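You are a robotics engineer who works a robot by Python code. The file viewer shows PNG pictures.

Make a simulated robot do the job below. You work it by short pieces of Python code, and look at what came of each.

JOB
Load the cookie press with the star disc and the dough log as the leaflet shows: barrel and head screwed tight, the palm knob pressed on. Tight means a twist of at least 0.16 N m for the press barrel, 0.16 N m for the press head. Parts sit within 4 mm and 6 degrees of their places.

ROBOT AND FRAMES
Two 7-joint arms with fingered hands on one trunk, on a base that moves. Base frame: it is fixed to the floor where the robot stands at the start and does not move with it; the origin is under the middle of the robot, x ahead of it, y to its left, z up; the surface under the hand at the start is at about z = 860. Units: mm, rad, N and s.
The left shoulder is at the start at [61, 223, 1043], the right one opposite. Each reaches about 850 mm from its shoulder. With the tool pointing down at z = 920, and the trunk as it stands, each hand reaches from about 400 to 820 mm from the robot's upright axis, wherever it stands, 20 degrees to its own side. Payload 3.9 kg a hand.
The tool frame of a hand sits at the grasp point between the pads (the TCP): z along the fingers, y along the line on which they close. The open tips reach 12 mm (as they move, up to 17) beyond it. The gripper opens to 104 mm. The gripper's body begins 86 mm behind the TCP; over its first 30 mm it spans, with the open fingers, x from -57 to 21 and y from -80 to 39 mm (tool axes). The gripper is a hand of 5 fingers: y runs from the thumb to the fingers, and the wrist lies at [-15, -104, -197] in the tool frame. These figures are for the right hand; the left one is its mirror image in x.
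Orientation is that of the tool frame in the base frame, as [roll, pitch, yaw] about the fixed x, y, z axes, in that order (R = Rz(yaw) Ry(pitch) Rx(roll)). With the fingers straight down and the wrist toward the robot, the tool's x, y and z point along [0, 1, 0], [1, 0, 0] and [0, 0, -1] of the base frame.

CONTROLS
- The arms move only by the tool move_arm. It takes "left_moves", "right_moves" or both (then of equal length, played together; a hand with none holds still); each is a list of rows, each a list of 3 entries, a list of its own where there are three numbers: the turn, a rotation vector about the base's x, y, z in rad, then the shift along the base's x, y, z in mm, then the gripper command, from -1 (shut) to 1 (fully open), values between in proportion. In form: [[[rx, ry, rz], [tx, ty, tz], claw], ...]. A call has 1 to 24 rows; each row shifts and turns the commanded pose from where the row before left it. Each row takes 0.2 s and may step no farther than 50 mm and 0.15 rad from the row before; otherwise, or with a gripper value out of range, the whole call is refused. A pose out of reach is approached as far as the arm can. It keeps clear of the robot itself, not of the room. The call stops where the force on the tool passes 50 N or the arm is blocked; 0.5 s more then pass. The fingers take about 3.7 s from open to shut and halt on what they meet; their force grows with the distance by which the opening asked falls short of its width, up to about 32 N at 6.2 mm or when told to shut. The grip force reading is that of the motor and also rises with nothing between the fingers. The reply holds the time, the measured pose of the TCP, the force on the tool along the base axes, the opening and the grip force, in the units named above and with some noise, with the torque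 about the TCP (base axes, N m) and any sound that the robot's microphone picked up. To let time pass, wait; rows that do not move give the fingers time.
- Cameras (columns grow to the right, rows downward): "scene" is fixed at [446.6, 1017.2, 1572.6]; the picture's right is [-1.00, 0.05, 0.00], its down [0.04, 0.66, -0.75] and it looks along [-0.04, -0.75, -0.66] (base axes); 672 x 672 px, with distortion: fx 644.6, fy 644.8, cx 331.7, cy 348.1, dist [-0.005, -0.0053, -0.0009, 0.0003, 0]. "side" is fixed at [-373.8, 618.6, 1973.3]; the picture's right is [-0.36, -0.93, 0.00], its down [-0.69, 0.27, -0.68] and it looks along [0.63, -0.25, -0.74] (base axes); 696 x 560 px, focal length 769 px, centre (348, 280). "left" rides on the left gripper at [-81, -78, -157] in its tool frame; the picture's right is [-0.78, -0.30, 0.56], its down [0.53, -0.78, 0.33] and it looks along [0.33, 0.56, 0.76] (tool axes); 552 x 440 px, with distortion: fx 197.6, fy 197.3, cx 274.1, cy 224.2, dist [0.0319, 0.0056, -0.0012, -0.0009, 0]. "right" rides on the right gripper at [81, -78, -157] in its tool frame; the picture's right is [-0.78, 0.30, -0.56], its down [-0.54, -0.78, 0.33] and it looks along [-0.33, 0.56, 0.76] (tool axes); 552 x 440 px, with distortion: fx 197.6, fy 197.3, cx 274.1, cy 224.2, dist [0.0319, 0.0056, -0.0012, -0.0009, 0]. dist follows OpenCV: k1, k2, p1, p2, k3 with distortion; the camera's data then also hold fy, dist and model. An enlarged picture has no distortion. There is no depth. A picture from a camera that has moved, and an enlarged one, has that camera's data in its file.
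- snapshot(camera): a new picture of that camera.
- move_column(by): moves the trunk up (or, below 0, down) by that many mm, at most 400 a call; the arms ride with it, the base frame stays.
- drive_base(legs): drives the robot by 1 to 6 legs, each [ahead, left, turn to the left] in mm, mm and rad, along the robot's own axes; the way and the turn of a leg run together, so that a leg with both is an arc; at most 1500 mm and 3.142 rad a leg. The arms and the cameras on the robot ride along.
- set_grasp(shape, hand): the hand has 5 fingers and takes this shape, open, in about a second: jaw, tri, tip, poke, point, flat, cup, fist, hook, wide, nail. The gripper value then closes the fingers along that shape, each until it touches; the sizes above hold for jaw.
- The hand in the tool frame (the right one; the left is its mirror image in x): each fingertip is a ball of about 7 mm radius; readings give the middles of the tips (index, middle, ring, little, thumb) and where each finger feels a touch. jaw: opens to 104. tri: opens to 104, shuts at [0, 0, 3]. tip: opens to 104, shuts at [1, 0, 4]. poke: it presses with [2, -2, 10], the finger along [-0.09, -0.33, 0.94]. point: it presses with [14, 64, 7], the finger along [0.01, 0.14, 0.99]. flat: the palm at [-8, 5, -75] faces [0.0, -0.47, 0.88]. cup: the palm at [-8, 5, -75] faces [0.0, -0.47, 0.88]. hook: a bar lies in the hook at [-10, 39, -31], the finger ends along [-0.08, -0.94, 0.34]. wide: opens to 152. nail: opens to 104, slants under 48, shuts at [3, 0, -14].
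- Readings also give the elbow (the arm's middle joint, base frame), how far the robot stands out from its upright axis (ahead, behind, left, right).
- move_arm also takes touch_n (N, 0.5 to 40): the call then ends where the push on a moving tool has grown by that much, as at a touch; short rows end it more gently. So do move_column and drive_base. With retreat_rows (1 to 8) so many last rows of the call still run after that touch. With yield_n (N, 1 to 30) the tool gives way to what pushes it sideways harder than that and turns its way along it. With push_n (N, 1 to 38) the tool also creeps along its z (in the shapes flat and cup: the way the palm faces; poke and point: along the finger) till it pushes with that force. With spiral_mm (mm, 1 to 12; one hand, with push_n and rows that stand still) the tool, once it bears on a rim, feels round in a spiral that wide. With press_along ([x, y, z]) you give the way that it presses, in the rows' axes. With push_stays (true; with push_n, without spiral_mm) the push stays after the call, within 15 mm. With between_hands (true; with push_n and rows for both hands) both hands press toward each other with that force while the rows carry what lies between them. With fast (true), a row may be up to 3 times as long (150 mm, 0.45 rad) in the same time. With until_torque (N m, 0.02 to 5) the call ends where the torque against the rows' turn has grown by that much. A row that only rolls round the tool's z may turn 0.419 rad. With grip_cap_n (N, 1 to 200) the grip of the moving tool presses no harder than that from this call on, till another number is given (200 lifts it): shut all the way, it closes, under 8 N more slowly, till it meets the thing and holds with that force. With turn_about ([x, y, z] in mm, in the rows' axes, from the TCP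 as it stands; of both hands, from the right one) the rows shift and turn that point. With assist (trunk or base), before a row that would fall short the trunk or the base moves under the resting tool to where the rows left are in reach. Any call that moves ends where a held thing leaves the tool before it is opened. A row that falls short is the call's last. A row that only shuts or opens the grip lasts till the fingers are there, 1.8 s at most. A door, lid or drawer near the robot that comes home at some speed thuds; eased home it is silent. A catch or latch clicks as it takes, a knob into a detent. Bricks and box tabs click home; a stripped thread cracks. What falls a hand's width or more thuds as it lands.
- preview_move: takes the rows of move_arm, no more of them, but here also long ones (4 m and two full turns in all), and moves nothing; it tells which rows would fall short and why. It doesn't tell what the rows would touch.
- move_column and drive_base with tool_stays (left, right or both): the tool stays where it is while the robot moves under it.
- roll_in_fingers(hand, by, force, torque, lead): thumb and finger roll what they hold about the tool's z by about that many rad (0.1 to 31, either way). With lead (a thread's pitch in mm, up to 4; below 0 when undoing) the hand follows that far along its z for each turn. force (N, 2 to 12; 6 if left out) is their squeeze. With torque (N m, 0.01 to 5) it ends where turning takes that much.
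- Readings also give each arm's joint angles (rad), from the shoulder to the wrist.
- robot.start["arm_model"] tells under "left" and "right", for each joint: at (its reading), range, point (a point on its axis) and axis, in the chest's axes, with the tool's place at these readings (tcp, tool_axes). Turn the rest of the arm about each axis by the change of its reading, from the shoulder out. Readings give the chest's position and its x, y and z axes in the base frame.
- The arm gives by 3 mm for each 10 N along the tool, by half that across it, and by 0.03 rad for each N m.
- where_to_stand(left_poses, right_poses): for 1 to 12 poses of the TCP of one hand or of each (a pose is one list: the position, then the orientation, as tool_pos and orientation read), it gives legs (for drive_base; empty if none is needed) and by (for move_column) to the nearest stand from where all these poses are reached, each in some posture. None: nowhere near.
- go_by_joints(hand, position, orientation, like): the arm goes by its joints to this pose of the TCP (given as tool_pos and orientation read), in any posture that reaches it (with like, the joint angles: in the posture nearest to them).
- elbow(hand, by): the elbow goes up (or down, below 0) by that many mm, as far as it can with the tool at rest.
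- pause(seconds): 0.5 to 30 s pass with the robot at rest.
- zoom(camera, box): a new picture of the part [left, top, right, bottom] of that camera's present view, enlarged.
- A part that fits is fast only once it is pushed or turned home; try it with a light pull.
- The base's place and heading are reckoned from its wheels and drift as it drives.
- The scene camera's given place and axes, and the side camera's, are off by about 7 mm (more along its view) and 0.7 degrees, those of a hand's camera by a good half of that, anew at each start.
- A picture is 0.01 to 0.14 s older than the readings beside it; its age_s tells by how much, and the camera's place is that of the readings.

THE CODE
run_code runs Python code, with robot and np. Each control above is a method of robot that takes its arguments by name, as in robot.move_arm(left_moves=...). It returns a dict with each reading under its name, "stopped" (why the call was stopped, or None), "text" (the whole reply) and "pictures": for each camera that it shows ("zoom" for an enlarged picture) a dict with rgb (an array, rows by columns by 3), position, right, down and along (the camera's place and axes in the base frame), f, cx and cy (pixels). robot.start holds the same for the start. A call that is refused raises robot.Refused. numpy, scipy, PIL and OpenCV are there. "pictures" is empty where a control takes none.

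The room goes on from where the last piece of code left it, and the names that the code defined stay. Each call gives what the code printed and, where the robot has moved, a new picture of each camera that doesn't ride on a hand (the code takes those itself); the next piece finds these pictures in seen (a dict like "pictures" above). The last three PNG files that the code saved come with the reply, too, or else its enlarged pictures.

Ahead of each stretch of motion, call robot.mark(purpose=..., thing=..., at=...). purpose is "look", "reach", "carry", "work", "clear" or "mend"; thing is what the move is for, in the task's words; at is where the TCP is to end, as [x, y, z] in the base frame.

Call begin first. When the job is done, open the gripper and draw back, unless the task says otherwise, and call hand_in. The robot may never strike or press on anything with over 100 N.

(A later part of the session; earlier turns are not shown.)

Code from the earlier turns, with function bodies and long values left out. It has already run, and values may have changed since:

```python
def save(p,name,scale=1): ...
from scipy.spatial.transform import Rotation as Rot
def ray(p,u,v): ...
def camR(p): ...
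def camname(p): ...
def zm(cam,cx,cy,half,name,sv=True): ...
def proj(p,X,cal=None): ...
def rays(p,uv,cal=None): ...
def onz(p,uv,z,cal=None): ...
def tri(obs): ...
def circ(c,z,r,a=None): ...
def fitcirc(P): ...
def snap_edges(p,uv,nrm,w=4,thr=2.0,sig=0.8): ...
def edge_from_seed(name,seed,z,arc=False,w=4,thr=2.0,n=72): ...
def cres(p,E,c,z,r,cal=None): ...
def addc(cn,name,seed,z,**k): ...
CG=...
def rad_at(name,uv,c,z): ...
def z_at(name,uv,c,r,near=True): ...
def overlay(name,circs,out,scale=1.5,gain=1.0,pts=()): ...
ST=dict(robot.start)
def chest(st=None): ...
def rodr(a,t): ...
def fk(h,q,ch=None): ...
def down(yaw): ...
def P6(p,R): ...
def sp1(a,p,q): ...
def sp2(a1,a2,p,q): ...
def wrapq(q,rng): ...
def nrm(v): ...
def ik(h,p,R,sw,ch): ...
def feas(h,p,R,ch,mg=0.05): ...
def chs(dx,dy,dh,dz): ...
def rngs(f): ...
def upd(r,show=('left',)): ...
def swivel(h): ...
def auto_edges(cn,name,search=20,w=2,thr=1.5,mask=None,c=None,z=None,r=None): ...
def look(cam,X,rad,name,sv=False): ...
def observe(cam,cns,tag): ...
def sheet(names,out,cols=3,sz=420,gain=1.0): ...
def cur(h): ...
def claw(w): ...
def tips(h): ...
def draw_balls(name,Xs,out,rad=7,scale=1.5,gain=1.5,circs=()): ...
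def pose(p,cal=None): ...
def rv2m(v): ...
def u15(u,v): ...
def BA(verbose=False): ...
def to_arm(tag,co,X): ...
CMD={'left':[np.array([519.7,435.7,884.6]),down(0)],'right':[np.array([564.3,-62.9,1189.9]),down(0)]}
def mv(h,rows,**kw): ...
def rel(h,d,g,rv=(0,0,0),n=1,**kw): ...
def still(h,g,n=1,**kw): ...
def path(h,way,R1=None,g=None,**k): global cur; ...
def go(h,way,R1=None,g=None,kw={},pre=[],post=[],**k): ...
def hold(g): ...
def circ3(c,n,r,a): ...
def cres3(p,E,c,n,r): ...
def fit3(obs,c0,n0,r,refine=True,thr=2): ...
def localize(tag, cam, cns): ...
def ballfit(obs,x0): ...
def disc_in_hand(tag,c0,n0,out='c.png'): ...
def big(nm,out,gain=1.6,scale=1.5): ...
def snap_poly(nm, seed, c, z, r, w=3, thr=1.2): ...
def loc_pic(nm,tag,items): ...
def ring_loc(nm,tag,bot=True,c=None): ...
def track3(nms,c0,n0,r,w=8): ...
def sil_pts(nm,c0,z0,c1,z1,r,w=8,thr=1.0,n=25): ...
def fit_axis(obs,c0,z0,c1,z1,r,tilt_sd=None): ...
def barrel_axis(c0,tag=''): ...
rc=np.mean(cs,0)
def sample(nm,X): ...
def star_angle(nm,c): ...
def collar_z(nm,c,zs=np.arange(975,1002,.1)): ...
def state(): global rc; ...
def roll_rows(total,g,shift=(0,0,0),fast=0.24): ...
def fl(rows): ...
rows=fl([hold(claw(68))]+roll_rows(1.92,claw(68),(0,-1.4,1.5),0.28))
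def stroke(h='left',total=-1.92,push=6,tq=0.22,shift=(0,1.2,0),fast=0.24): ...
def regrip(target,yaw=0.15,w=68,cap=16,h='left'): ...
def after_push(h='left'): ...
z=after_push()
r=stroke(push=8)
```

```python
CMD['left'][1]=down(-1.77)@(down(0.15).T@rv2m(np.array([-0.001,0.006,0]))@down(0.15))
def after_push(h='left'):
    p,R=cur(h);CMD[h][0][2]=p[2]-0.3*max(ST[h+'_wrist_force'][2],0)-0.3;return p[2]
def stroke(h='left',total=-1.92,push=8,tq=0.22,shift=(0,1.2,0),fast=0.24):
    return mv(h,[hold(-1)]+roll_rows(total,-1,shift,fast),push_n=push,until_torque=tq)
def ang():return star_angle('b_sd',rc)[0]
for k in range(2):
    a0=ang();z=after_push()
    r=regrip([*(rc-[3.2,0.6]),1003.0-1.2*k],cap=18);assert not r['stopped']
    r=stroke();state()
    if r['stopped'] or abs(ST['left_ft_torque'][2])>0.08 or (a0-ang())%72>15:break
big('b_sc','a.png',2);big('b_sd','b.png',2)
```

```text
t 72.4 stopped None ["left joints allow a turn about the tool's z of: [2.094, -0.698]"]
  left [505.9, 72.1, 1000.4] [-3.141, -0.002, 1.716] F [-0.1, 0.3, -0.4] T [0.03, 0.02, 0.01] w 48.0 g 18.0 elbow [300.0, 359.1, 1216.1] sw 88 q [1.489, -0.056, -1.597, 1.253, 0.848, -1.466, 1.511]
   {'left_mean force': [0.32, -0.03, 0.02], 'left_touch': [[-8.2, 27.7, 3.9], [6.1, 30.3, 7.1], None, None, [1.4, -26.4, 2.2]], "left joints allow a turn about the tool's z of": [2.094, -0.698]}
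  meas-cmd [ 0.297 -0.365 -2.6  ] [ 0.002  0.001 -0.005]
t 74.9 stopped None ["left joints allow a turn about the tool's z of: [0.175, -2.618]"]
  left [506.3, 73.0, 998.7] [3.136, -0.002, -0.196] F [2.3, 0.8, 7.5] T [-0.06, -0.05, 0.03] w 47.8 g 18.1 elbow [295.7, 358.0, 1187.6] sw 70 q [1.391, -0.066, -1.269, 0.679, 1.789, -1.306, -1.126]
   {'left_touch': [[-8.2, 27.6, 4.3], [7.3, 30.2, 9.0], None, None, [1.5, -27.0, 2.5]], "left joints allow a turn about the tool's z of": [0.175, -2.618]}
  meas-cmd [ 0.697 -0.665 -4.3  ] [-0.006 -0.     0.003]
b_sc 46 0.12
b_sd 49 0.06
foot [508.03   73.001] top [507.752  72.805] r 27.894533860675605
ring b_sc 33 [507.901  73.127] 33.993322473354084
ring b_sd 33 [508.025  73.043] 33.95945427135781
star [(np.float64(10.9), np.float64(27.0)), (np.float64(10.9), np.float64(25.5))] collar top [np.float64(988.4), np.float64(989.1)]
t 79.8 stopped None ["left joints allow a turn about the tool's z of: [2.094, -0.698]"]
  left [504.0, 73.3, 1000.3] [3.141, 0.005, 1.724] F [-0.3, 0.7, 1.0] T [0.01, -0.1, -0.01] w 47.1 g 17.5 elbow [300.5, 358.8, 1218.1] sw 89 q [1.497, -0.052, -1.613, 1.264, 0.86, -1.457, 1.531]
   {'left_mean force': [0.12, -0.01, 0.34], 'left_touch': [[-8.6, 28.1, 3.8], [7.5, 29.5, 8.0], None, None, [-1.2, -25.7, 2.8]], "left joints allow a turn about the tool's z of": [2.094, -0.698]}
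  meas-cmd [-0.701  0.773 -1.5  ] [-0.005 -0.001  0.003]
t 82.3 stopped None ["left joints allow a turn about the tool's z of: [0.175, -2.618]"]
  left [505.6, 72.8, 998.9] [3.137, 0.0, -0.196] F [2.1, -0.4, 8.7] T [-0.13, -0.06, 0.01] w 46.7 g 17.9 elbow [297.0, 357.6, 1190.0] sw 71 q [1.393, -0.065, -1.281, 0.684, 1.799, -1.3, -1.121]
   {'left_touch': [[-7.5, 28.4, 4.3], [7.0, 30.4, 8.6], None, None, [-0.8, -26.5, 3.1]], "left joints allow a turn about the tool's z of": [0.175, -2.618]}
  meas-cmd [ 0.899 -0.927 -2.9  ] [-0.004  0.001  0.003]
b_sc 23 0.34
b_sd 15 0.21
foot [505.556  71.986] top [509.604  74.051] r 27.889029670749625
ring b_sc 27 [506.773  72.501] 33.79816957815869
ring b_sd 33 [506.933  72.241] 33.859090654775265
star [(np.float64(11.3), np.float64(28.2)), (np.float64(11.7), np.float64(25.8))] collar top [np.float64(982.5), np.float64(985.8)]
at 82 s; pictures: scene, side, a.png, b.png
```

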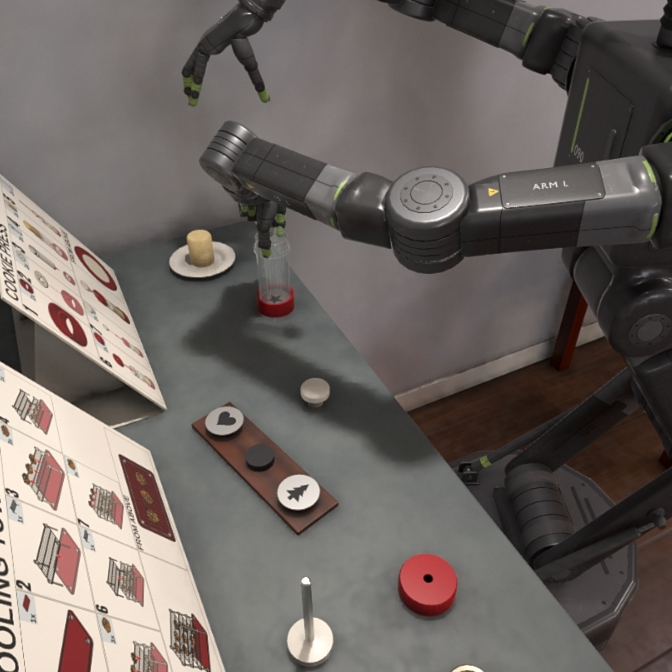

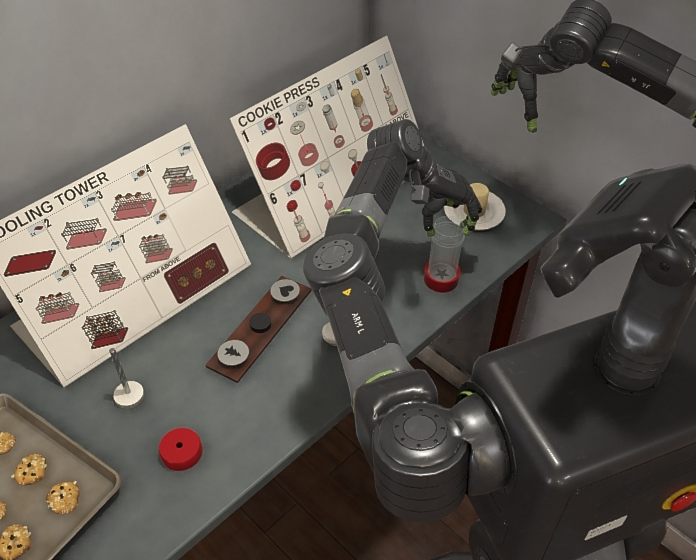

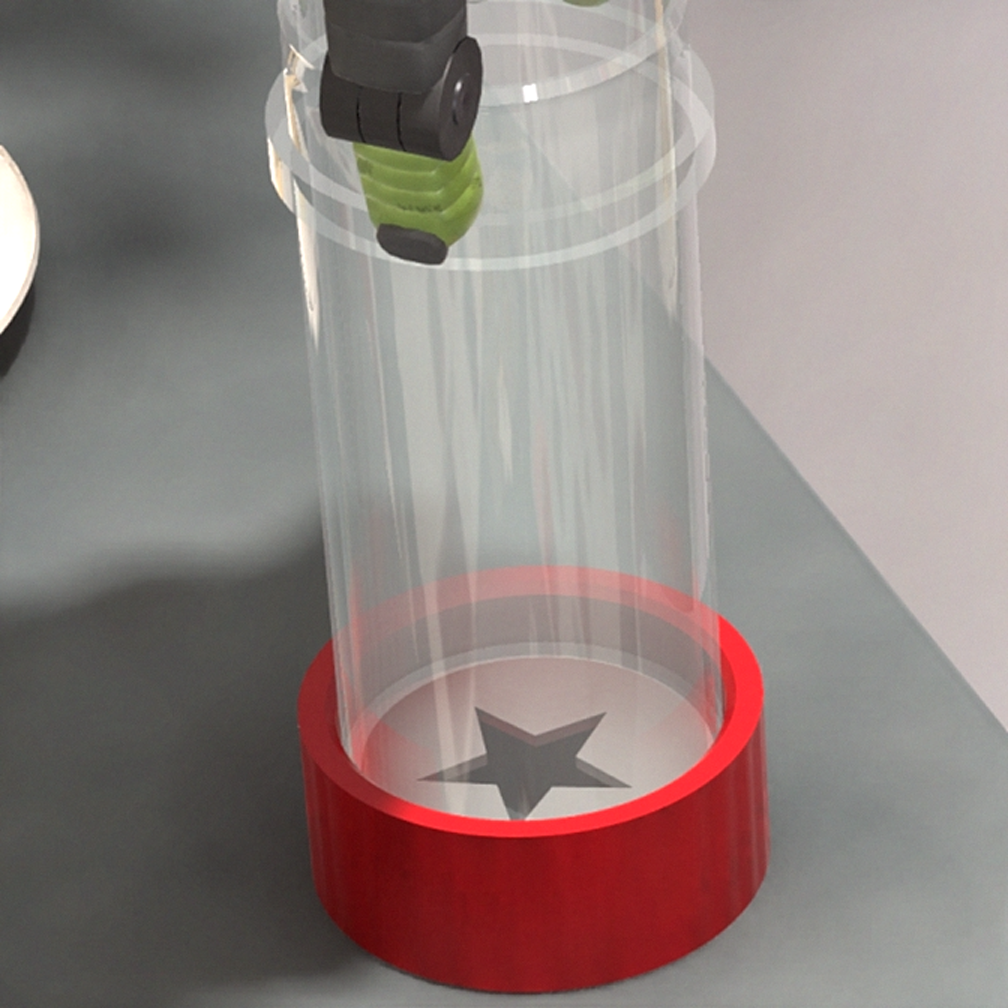

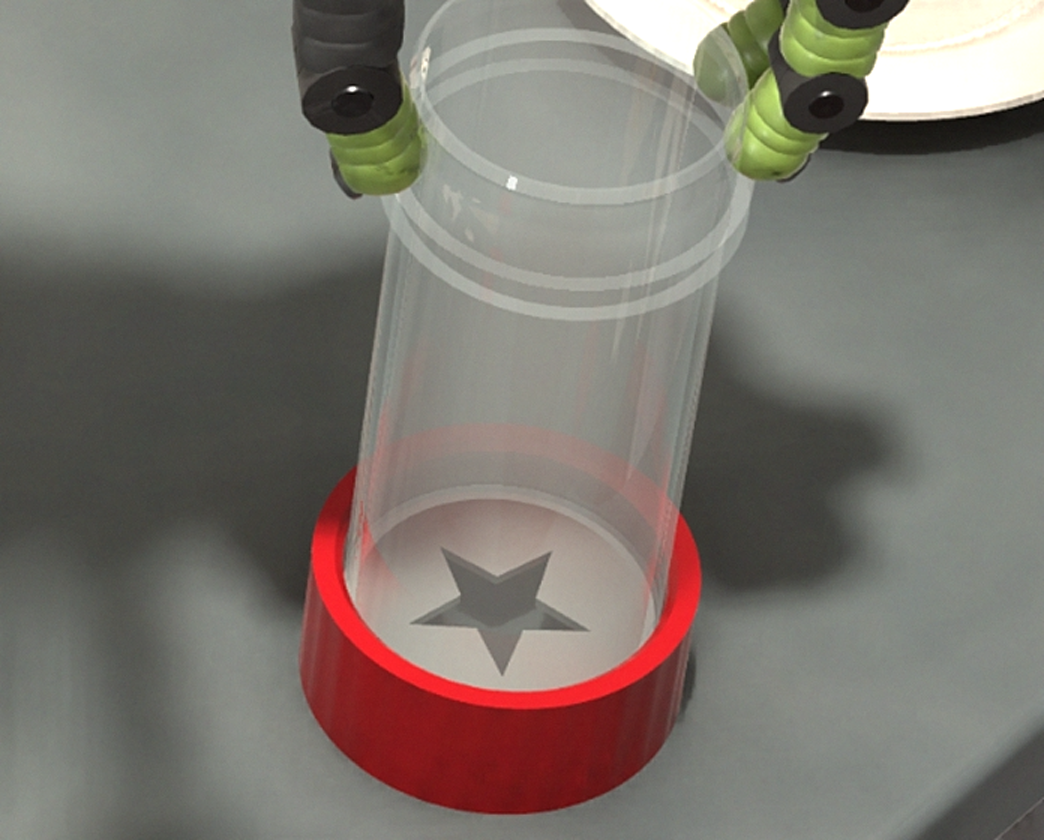

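```python
z=after_push()
rc=np.array([507.5,72.8])
r=regrip([*(rc-[3.0,0.8]),1003.0],cap=26);assert not r['stopped']
state()
rows=[hold(-1)]*2+[[[0,0,-0.148],[0,0.1,0],-1]]*7+[[[0,0,-0.062],[0,0.03,0],-1]]*15
r=mv('left',rows,push_n=16,until_torque=0.26)
state();big('b_sc','a.png',2);big('b_sd','b.png',2)
```

```text
t 86.8 stopped None ["left joints allow a turn about the tool's z of: [2.094, -0.698]"]
  left [504.5, 72.8, 1001.0] [-3.14, -0.001, 1.717] F [0.0, 0.7, -0.2] T [0.03, 0.06, -0.02] w 44.3 g 26.0 elbow [300.2, 361.1, 1219.9] sw 90 q [1.508, -0.054, -1.625, 1.262, 0.874, -1.452, 1.529]
   {'left_mean force': [-0.31, 0.29, -0.28], 'left_touch': [[-9.0, 29.6, 4.8], [8.1, 28.3, 2.3], None, None, [-0.7, -25.3, 2.9]], "left joints allow a turn about the tool's z of": [2.094, -0.698]}
  meas-cmd [ 0.   0.8 -2. ] [ 0.001  0.002 -0.004]
b_sc 37 0.11
b_sd 39 0.08
foot [506.515  71.332] top [506.792  71.765] r 27.918904724984056
ring b_sc 33 [506.541  71.531] 34.0143251808663
ring b_sd 33 [506.612  71.403] 33.95427949208566
star [(np.float64(11.8), np.float64(15.1)), (np.float64(12.1), np.float64(14.1))] collar top [np.float64(988.1), np.float64(988.0)]
t 94.1 stopped None ["left joints allow a turn about the tool's z of: [0.0, -2.793]"]
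  left [503.5, 70.3, 998.6] [3.137, -0.001, -0.238] F [-0.9, 0.6, 16.4] T [-0.07, 0.06, 0.18] w 44.6 g 26.2 elbow [294.8, 347.5, 1193.5] sw 70 q [1.396, -0.098, -1.269, 0.62, 1.805, -1.335, -1.189]
   {'left_touch': [[-8.8, 29.1, 3.9], [8.1, 27.4, 4.2], None, None, [-0.8, -26.1, 3.5]], "left joints allow a turn about the tool's z of": [0.0, -2.793]}
  meas-cmd [-1.   -2.85 -4.4 ] [-0.005  0.     0.007]
b_sc 26 0.05
b_sd 30 0.07
foot [505.505  72.1  ] top [504.841  71.922] r 27.81400139864646
ring b_sc 15 [501.737  71.752] 37.34329755732955
ring b_sd 33 [502.124  71.235] 33.9753969631517
star [(np.float64(-19.6), np.float64(29.7)), (np.float64(-19.7), np.float64(23.2))] collar top [np.float64(987.9), np.float64(985.4)]
at 94 s; pictures: scene, side, a.png, b.png
```

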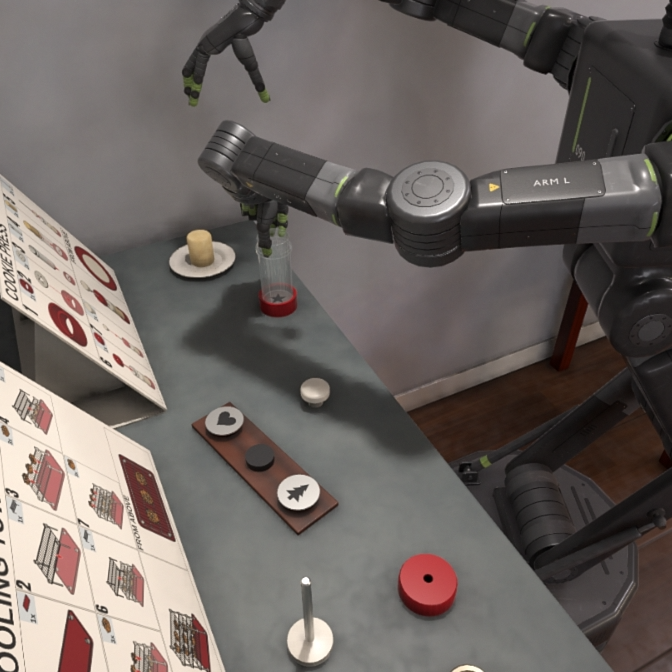

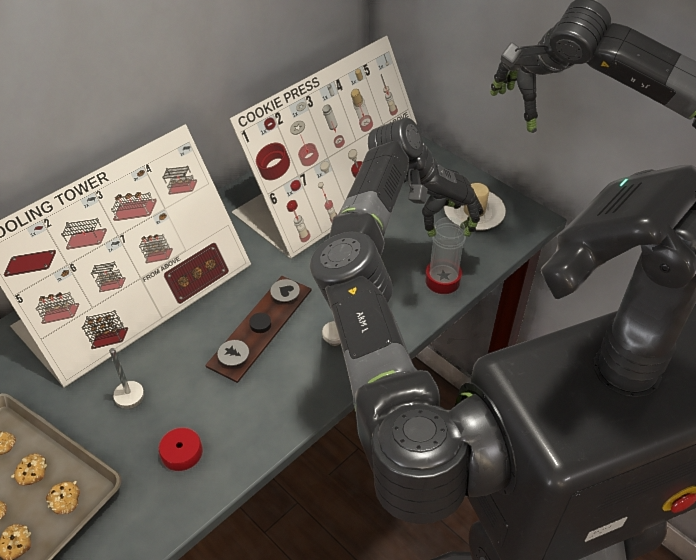

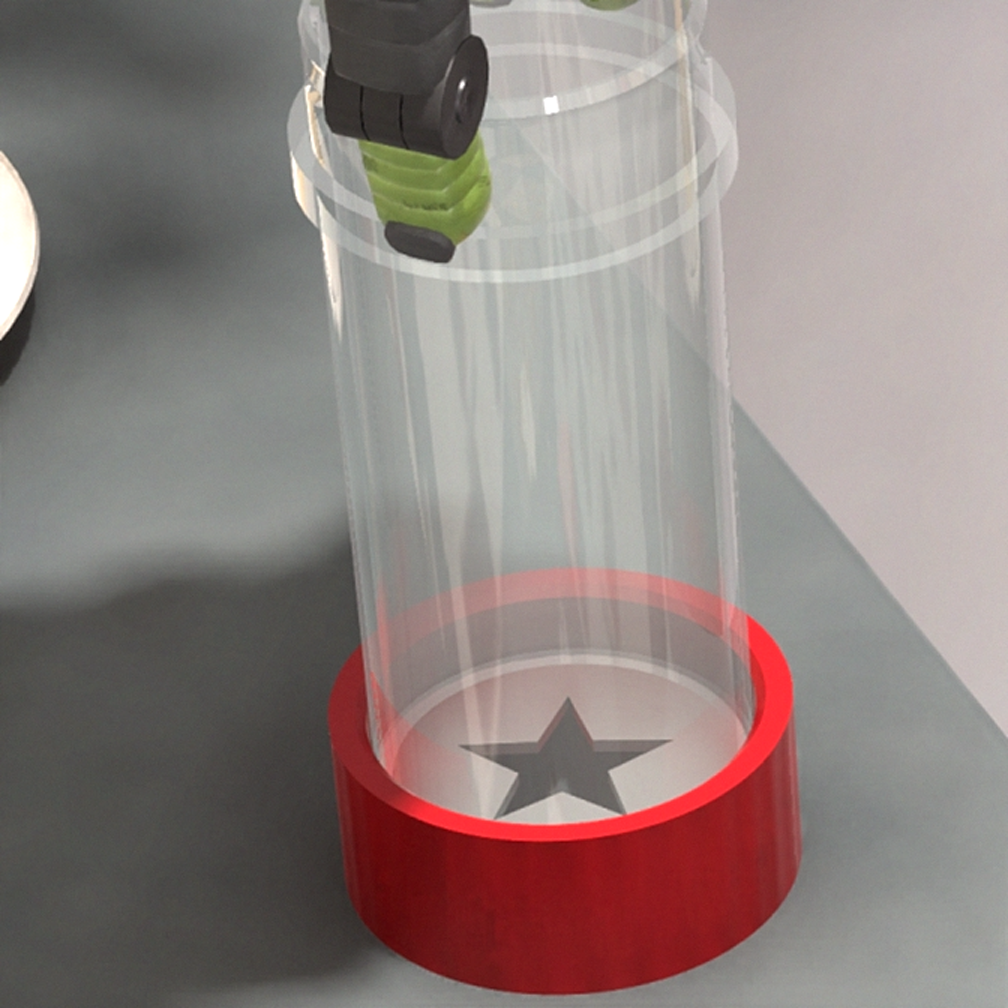

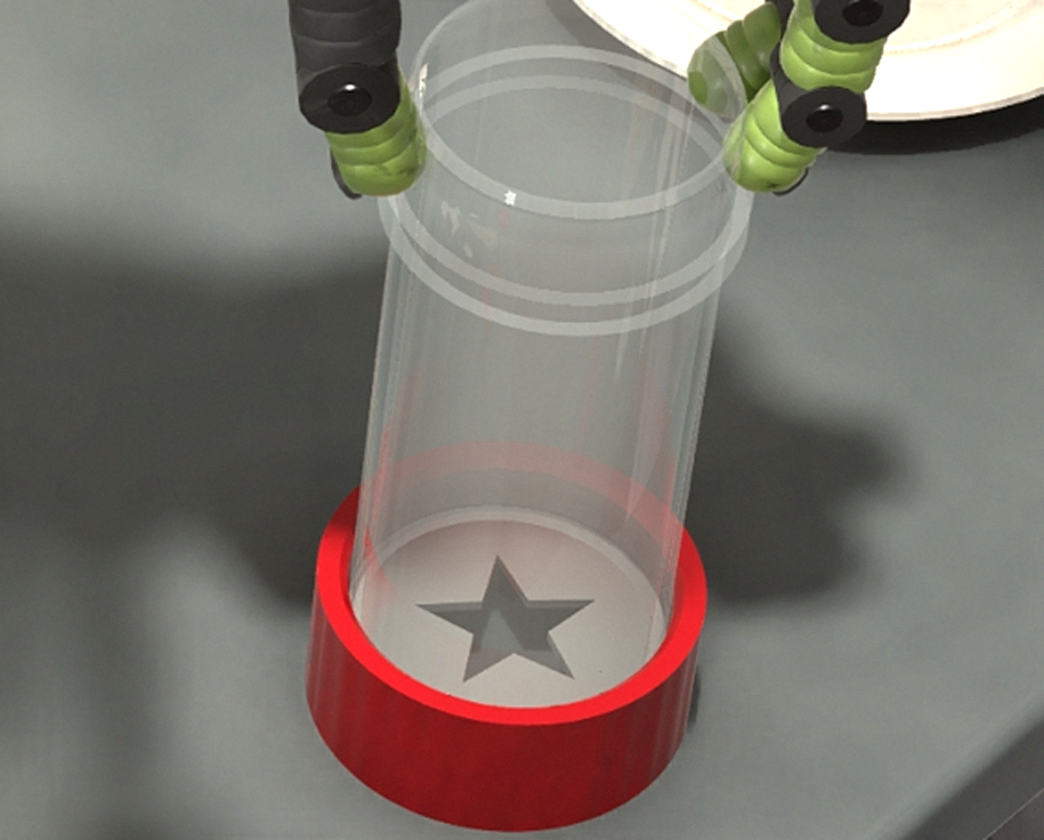

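```python
rc=np.array([502.1,71.3]);state()
p,R=cur('left');CMD['left'][0]=np.array([504.0,71.7,p[2]-0.3*16.4-0.3])
r=regrip([502.0,71.2,1001.5],yaw=-1.05,cap=30);assert not r['stopped']
state()
```

```text
b_sc 49 0.08
b_sd 48 0.06
foot [502.255  71.106] top [502.046  71.241] r 27.89495634100889
ring b_sc 33 [502.034  71.333] 34.025811510753655
ring b_sd 33 [502.1    71.252] 33.94653966253086
star [(np.float64(-19.6), np.float64(31.4)), (np.float64(-19.5), np.float64(24.8))] collar top [np.float64(987.2), np.float64(987.2)]
t 98.9 stopped None ["left joints allow a turn about the tool's z of: [0.873, -1.92]"]
  left [502.7, 72.3, 997.5] [3.137, 0.004, 0.516] F [0.1, -0.5, 1.8] T [-0.12, -0.08, -0.01] w 43.4 g 29.9 elbow [298.0, 428.5, 1202.5] sw 83 q [1.431, 0.154, -1.499, 1.232, 1.407, -0.916, 0.024]
   {'left_mean force': [0.2, -0.08, 0.98], 'left_touch': [[-7.6, 30.1, 4.0], [6.0, 31.5, 10.0], None, None, [0.0, -25.4, 3.1]], "left joints allow a turn about the tool's z of": [0.873, -1.92]}
  meas-cmd [ 0.7  1.1 -4. ] [-0.006  0.001 -0.005]
b_sc 40 0.12
b_sd 49 0.05
foot [503.131  71.049] top [503.439  70.377] r 27.937217986438036
ring b_sc 33 [503.056  70.979] 34.03722626642091
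ring b_sd 32 [503.251  71.073] 34.004346577143096
star [(np.float64(-21.3), np.float64(20.3)), (np.float64(-20.9), np.float64(16.3))] collar top [np.float64(987.1), np.float64(987.4)]
at 99 s; pictures: scene, side, 211_zoom.png, 213_zoom.png, 214_zoom.png
```

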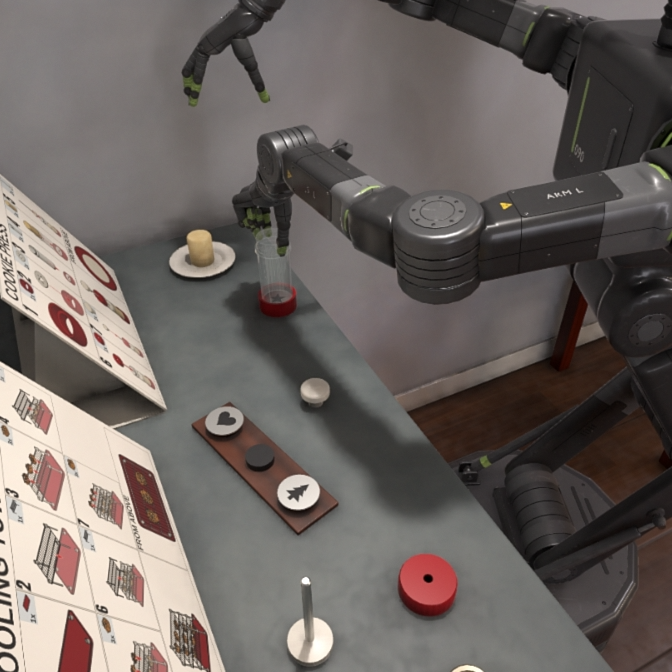

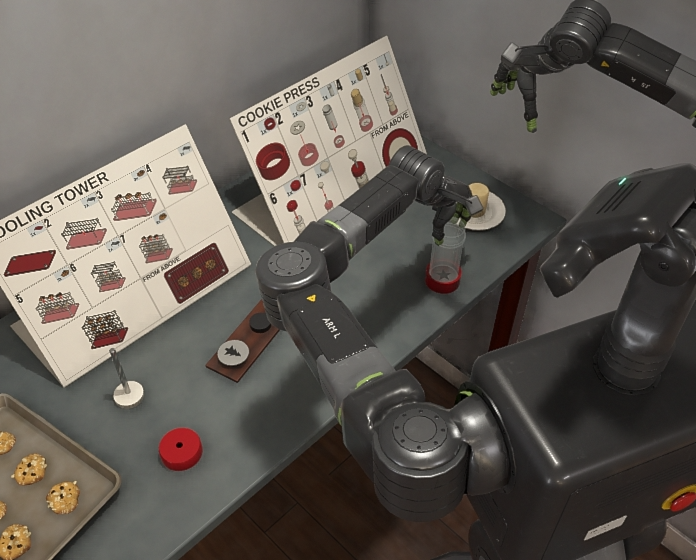

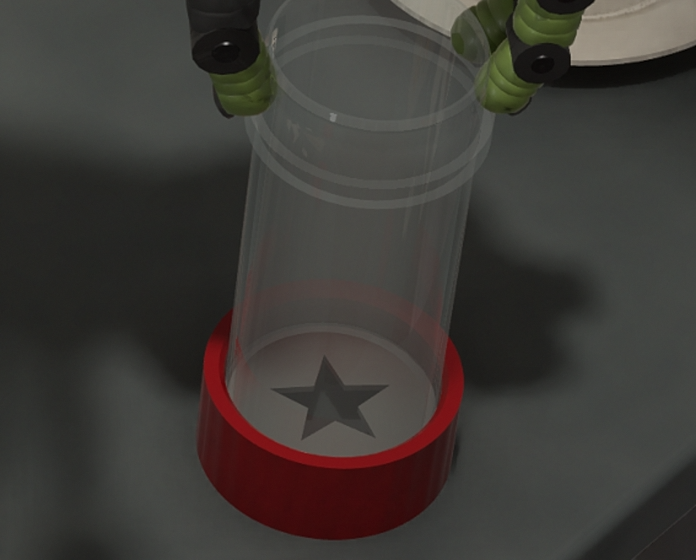

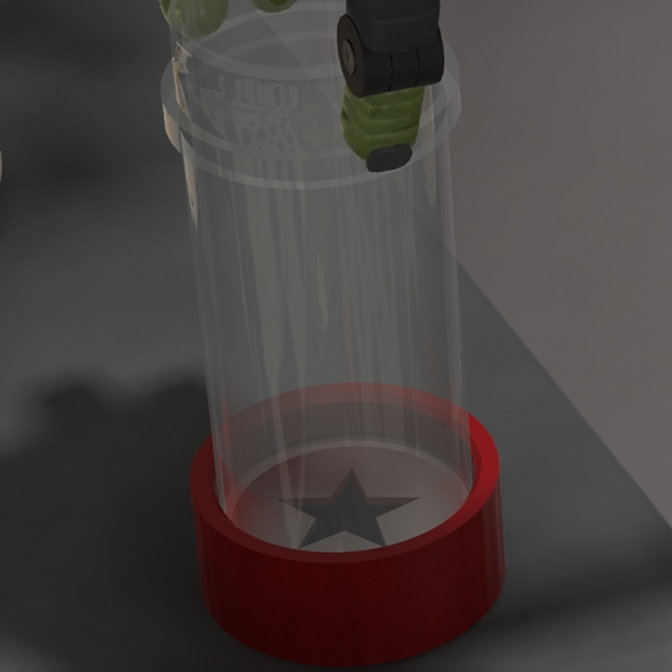

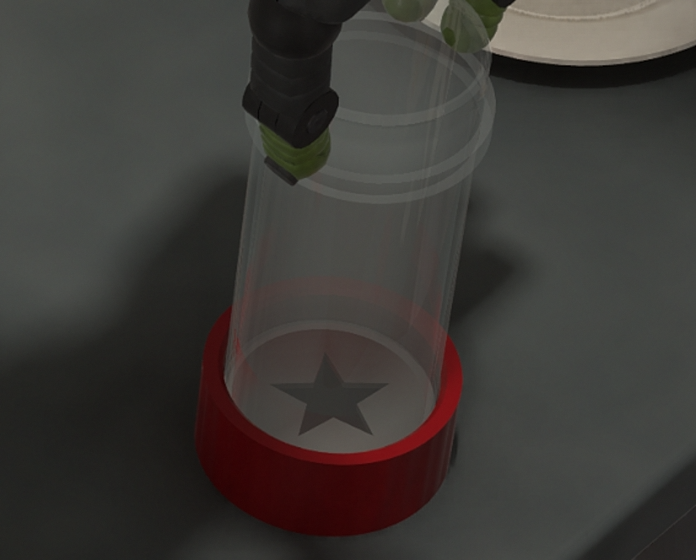

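```python
rows=[hold(-1)]*4+[[[0,0,-0.045],[0,0,0],-1]]*10
r=mv('left',rows,push_n=26,until_torque=0.25)
state();big('b_sc','a.png',2);big('b_sd','b.png',2)
```

```text
t 101.6 stopped stopped in row 8 (left hand): the torque grew by the amount asked; the commanded pose is now the measured one ["left joints allow a turn about the tool's z of: [0.698, -2.094]", 'stopped in row 8 (left hand): the torque grew by the amount asked; the commanded pose is now the measured one']
  left [505.5, 69.7, 997.2] [3.13, -0.002, 0.392] F [-2.0, 1.2, 5.6] T [0.14, 0.07, 0.02] w 43.7 g 29.6 elbow [297.1, 419.9, 1192.6] sw 80 q [1.405, 0.133, -1.449, 1.159, 1.497, -0.944, -0.202]
   {'left_touch': [[-7.2, 27.9, 4.7], [5.8, 30.1, 9.4], None, None, [-0.1, -25.5, 2.8]], "left joints allow a turn about the tool's z of": [0.698, -2.094]}
  meas-cmd [ 3.5 -1.5 -4.3] [-0.011 -0.005  0.321]
b_sc 27 0.6
b_sd 49 0.03
foot [502.22   71.301] top [504.091  70.108] r 27.892490268740115
ring b_sc 33 [505.043  69.247] 33.95234318956311
ring b_sd 32 [505.185  69.52 ] 34.062054168074184
star [(np.float64(-23.8), np.float64(22.5)), (np.float64(-23.7), np.float64(18.1))] collar top [np.float64(987.5), np.float64(989.3)]
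at 102 s; pictures: scene, side, a.png, b.png
```

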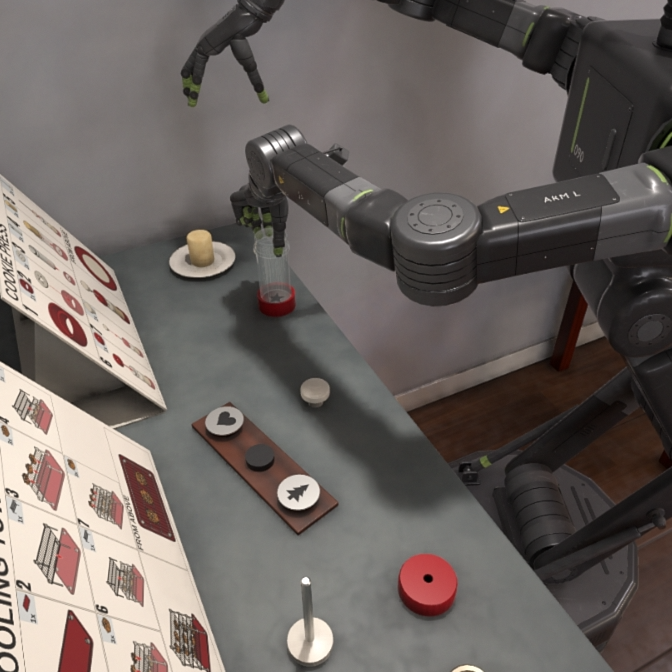

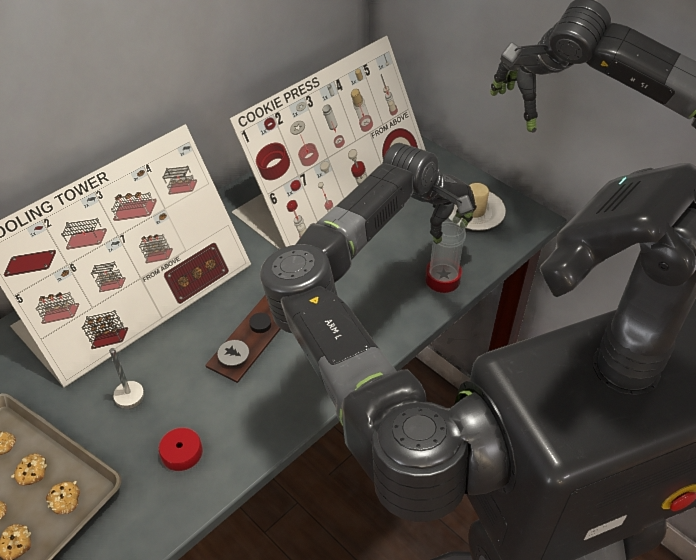

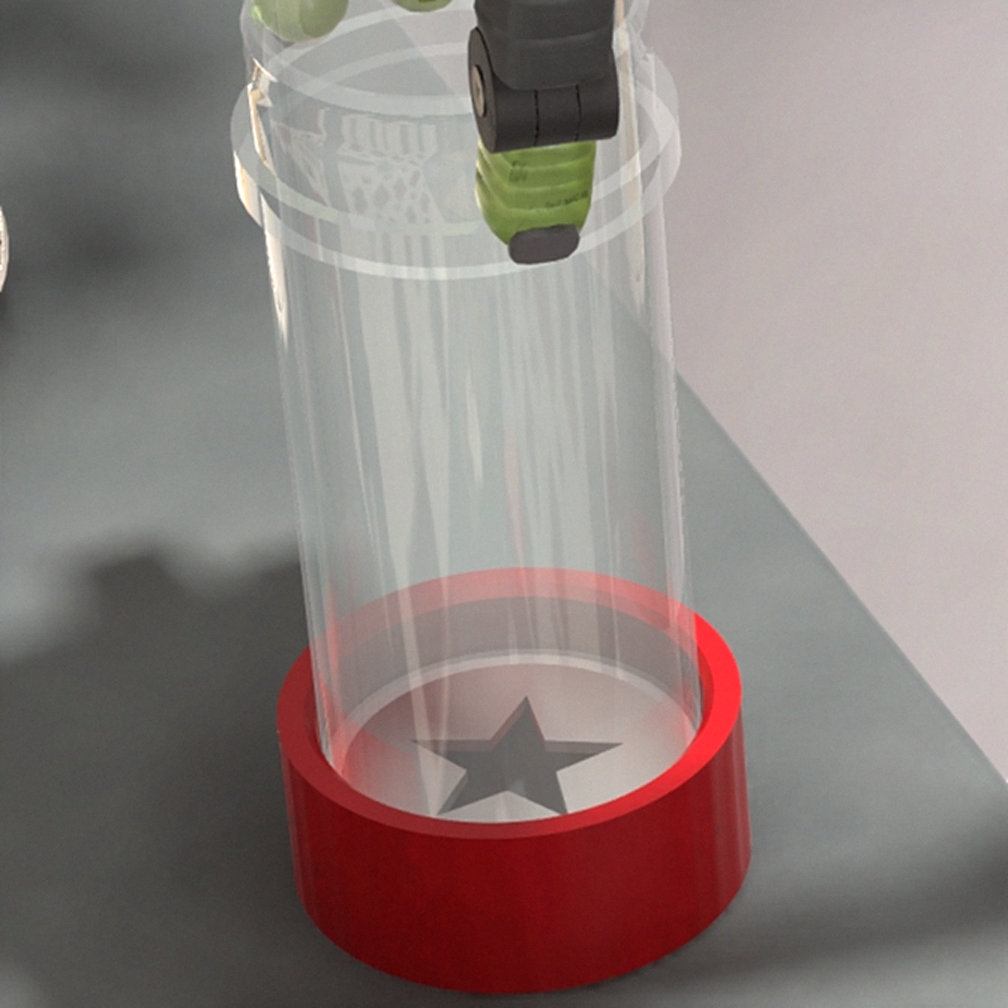

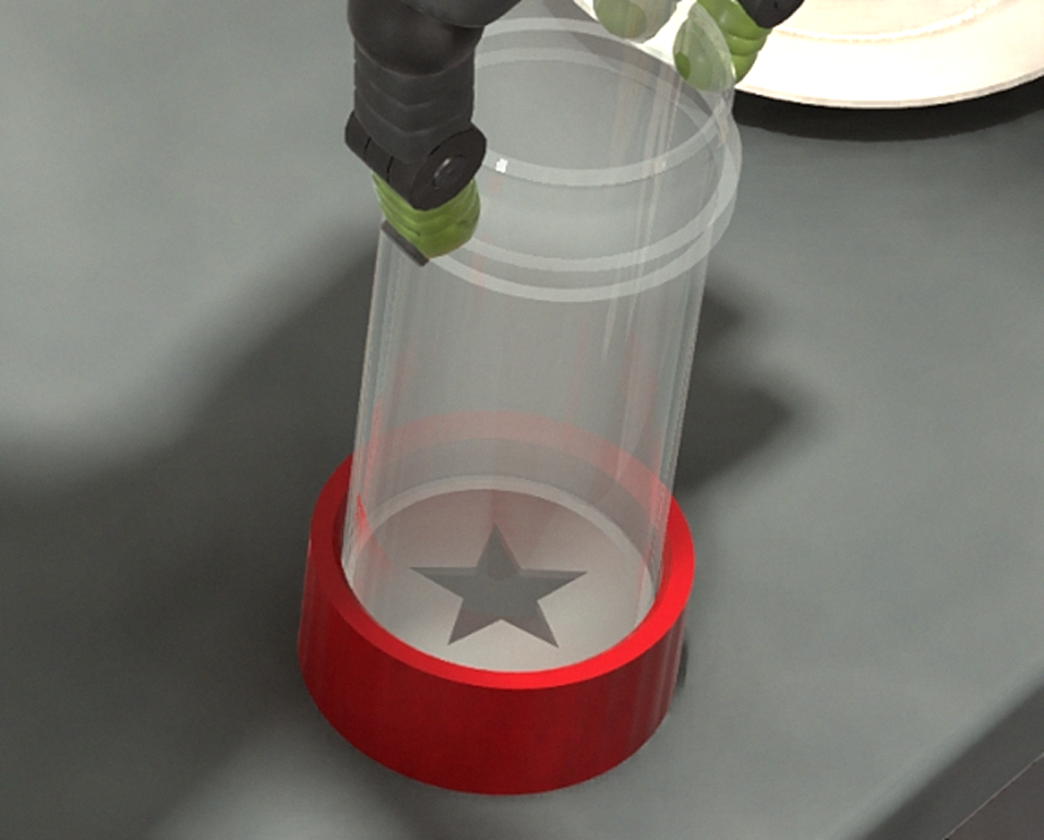

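```python
def path_n(h,way,R1,g,n,**k):
    for st in np.arange(49,1,-0.25):
        rows=path(h,way,R1,g,step=st,**k)
        if len(rows)>=n:break
    return rows
def mv2(L,Rr,**kw):
    n=max(len(L),len(Rr));L=fl(L+[hold(L[-1][2])]*(n-len(L)));Rr=fl(Rr+[hold(Rr[-1][2])]*(n-len(Rr)));assert n<=24,n
    pv=robot.preview_move(left_moves=L,right_moves=Rr)
    if not pv['text'].startswith('every row'):print(pv['text']);raise RuntimeError('preview')
    r=upd(robot.move_arm(left_moves=L,right_moves=Rr,**kw),('left','right'))
    for h,rows in(('left',L),('right',Rr)):
        for a,b,c in rows:CMD[h][0]=CMD[h][0]+b;CMD[h][1]=rv2m(np.array(a))@CMD[h][1]
        p,R=cur(h);print(' ',h,'meas-cmd',p-CMD[h][0],Rot.from_matrix(R@CMD[h][1].T).as_rotvec())
        if r['stopped']:CMD[h]=[p,R]
    return r
dc=np.array(CG['dough']);pc=np.array(CG['plunger'])
robot.mark(purpose='clear',thing='press barrel',at=[505,70,1000])
r=mv('left',[[[0,0,0],[0,0,1.5],claw(68)],hold(claw(68))])
robot.mark(purpose='reach',thing='dough log',at=[*dc.tolist(),921])
r=upd(robot.set_grasp(shape='tri',hand='right'),('right',))
p0=CMD['left'][0]
L=path('left',[[p0[0],p0[1],1060],[pc[0],pc[1],1060],[pc[0],pc[1],1015]],down(-0.3),claw(68),step=47,blend=35,rspan=(0.05,0.9))
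for row in L[6:]:row[2]=claw(36)
Rr=[hold(claw(90))]*3+path_n('right',[[dc[0],dc[1],1060],[dc[0],dc[1],945]],down(0),claw(66),len(L)-3,blend=80)
print(len(L),len(Rr))
r=mv2(L,Rr)
T=tips('right')[[0,1,4]];print(ST['right_fingertips'])
for cam,o in[('scene','a'),('side','b'),('right','c')]:
    look(cam,[*dc,930],55,'dg_'+cam);draw_balls('dg_'+cam,T,o+'.png',gain=1.7,circs=[(dc,924.6,21)])
```

```text
t 103.3 stopped None ["left joints allow a turn about the tool's z of: [0.698, -2.094]"]
  left [504.8, 71.8, 996.4] [3.128, -0.003, 0.39] F [0.5, 0.6, -0.9] T [0.0, 0.0, -0.01] w 67.8 g 0.1 elbow [299.1, 421.7, 1190.7] sw 80 q [1.405, 0.134, -1.447, 1.159, 1.497, -0.944, -0.209]
   {"left joints allow a turn about the tool's z of": [0.698, -2.094]}
  meas-cmd [-0.7  2.1 -2.3] [-0.001 -0.002 -0.002]
t 104.2 stopped None []
  right [562.6, -64.6, 1190.4] [-3.14, 0.001, 1.57] F [-0.2, 0.2, -0.2] T [0.03, 0.0, 0.03] w 102.1 g 0.1 elbow [221.8, -252.5, 1309.8] sw 86 q [1.829, 0.742, -1.508, 1.428, -1.833, 1.332, -2.433]
18 18
t 109.1 stopped None ["left joints allow a turn about the tool's z of: [1.222, -3.142]", "right joints allow a turn about the tool's z of: [1.047, -0.175]"]
  left [456.5, 693.2, 1013.2] [3.14, -0.002, 1.262] F [-0.4, 0.1, 1.4] T [0.0, -0.02, 0.0] w 34.7 g 0.1 elbow [55.4, 717.4, 1225.3] sw 90 q [1.279, 1.377, -1.312, 1.381, 1.752, -0.915, -0.396]
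   {"left joints allow a turn about the tool's z of": [1.222, -3.142]}
  right [654.4, -79.3, 946.5] [-3.138, 0.002, 1.57] F [0.1, 0.4, 0.2] T [0.01, 0.01, 0.01] w 65.7 g 0.1 elbow [264.0, -195.5, 1195.5] sw 92 q [1.41, 0.522, -1.588, 0.918, -1.95, 0.826, -2.59]
   {"right joints allow a turn about the tool's z of": [1.047, -0.175]}
  left meas-cmd [-1.364  0.141 -1.8  ] [ 0.001 -0.002 -0.009]
  right meas-cmd [-0.409 -0.653  1.5  ] [-0.002  0.004 -0.001]
[[8.6, 40.8, 3.9], [-8.4, 40.9, 4.3], [-24.8, -7.5, -55.0], [-37.3, -7.5, -62.2], [-0.7, -40.5, 2.7]]
at 109 s; pictures: scene, side, a.png, b.png, c.png
```

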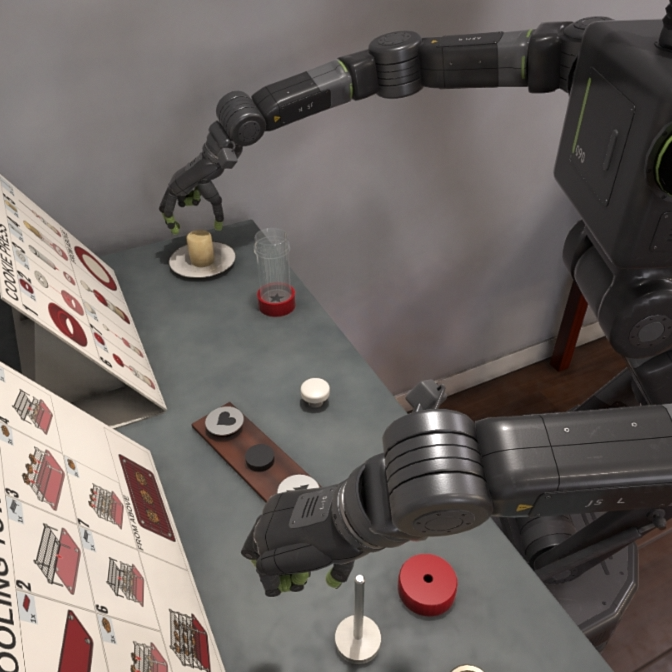

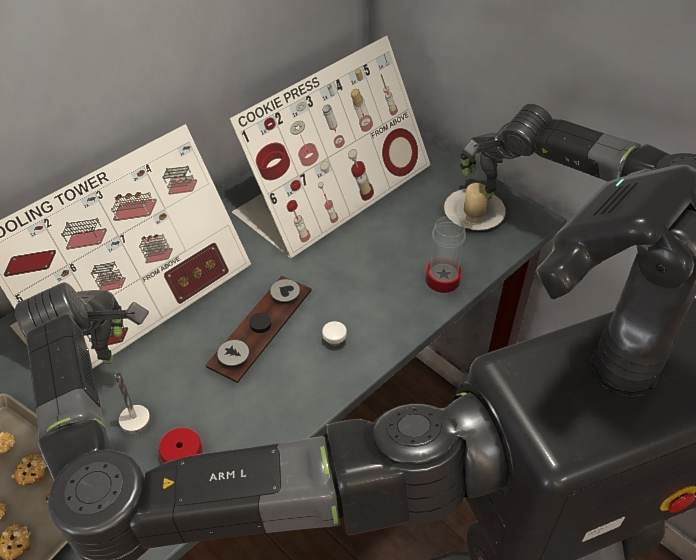

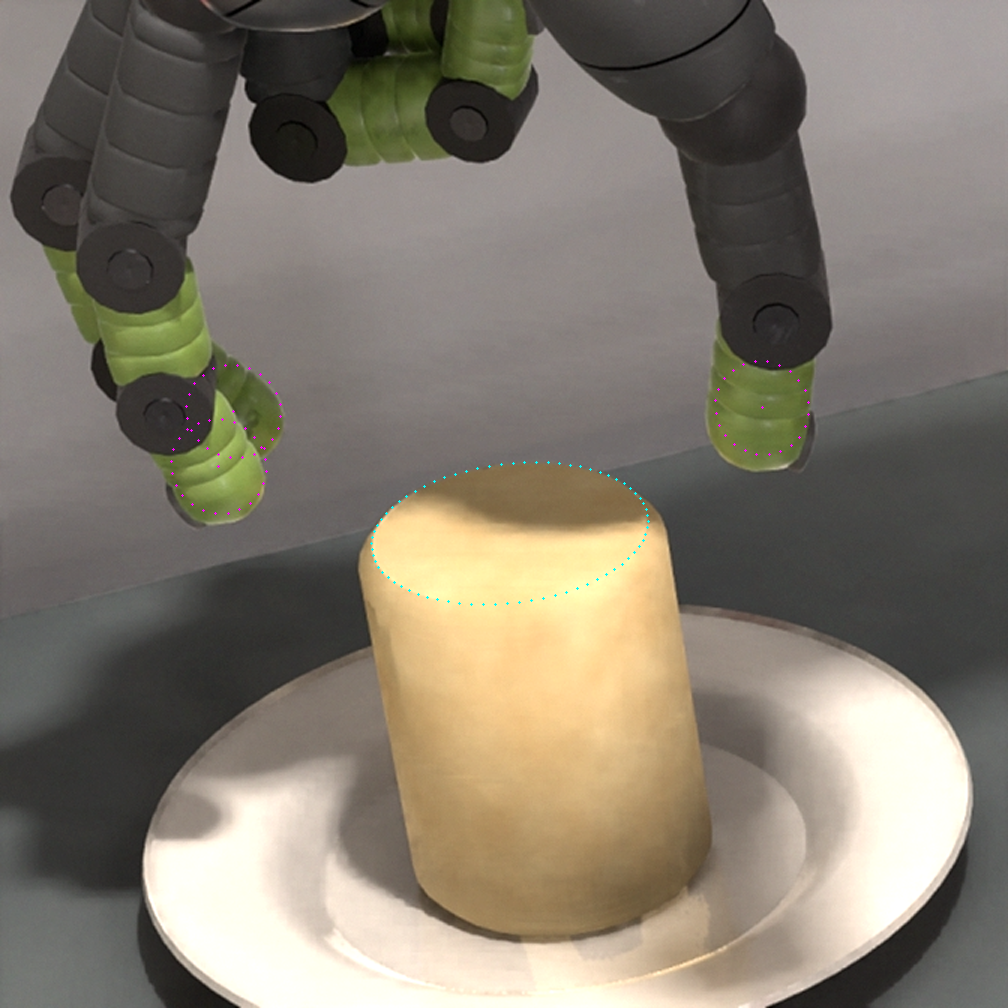

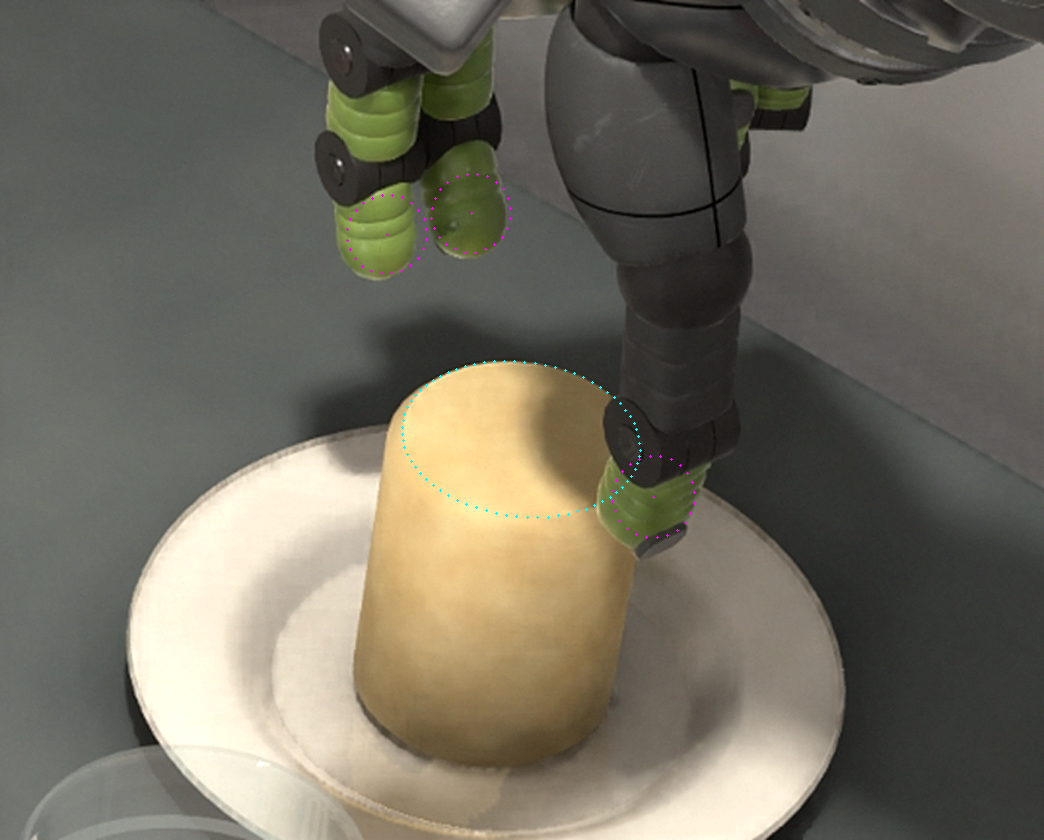

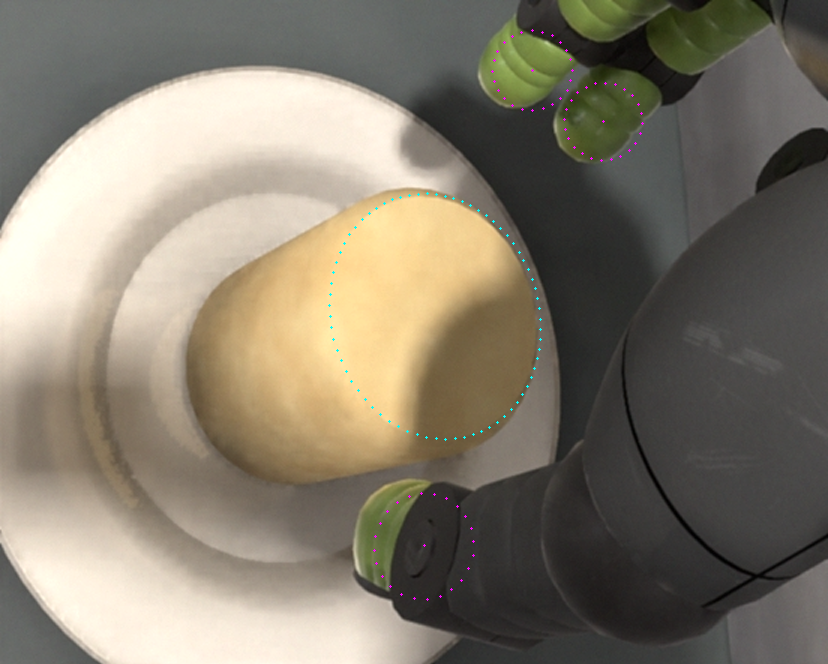

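```python
X,e=tri([(dict(seen['scene'],cam='scene'),359,579),(dict(seen['side'],cam='side'),118,373)]);print(X,e)
look('scene',[X[0],X[1],930],55,'p_sc');look('side',[X[0],X[1],930],75,'p_sd');look('left',[X[0],X[1],940],55,'p_L')
for nm in['p_sc','p_sd','p_L']:
    for z,rr in[(871.52,24.9),(994.58,3.52)]:
        try:
            E,c,r2,sh=auto_edges('piston',nm,search=15,c=X[:2],z=z,r=rr);print(nm,z,len(E),c,r2)
        except Exception as ex:print(nm,z,ex)
big('p_sc','a.png',1.2);big('p_sd','b.png',1.4);save(robot.snapshot(camera='left')['pictures']['left'],'c.png',1.5)
```

```text
[406.941 693.326 995.271] [1.313 1.313]
p_sc 871.52 69 [405.487 693.382] 24.88749496227573
p_sc 994.58 72 [405.528 693.403] 3.516416513035635
p_sd 871.52 68 [405.544 693.378] 24.91022619607861
p_sd 994.58 72 [405.339 693.29 ] 3.3980383438842114
p_L 871.52 67 [404.905 694.675] 24.787893148043402
p_L 994.58 59 [405.038 694.316] 3.410479354620485
at 109 s; pictures: a.png, b.png, c.png
```

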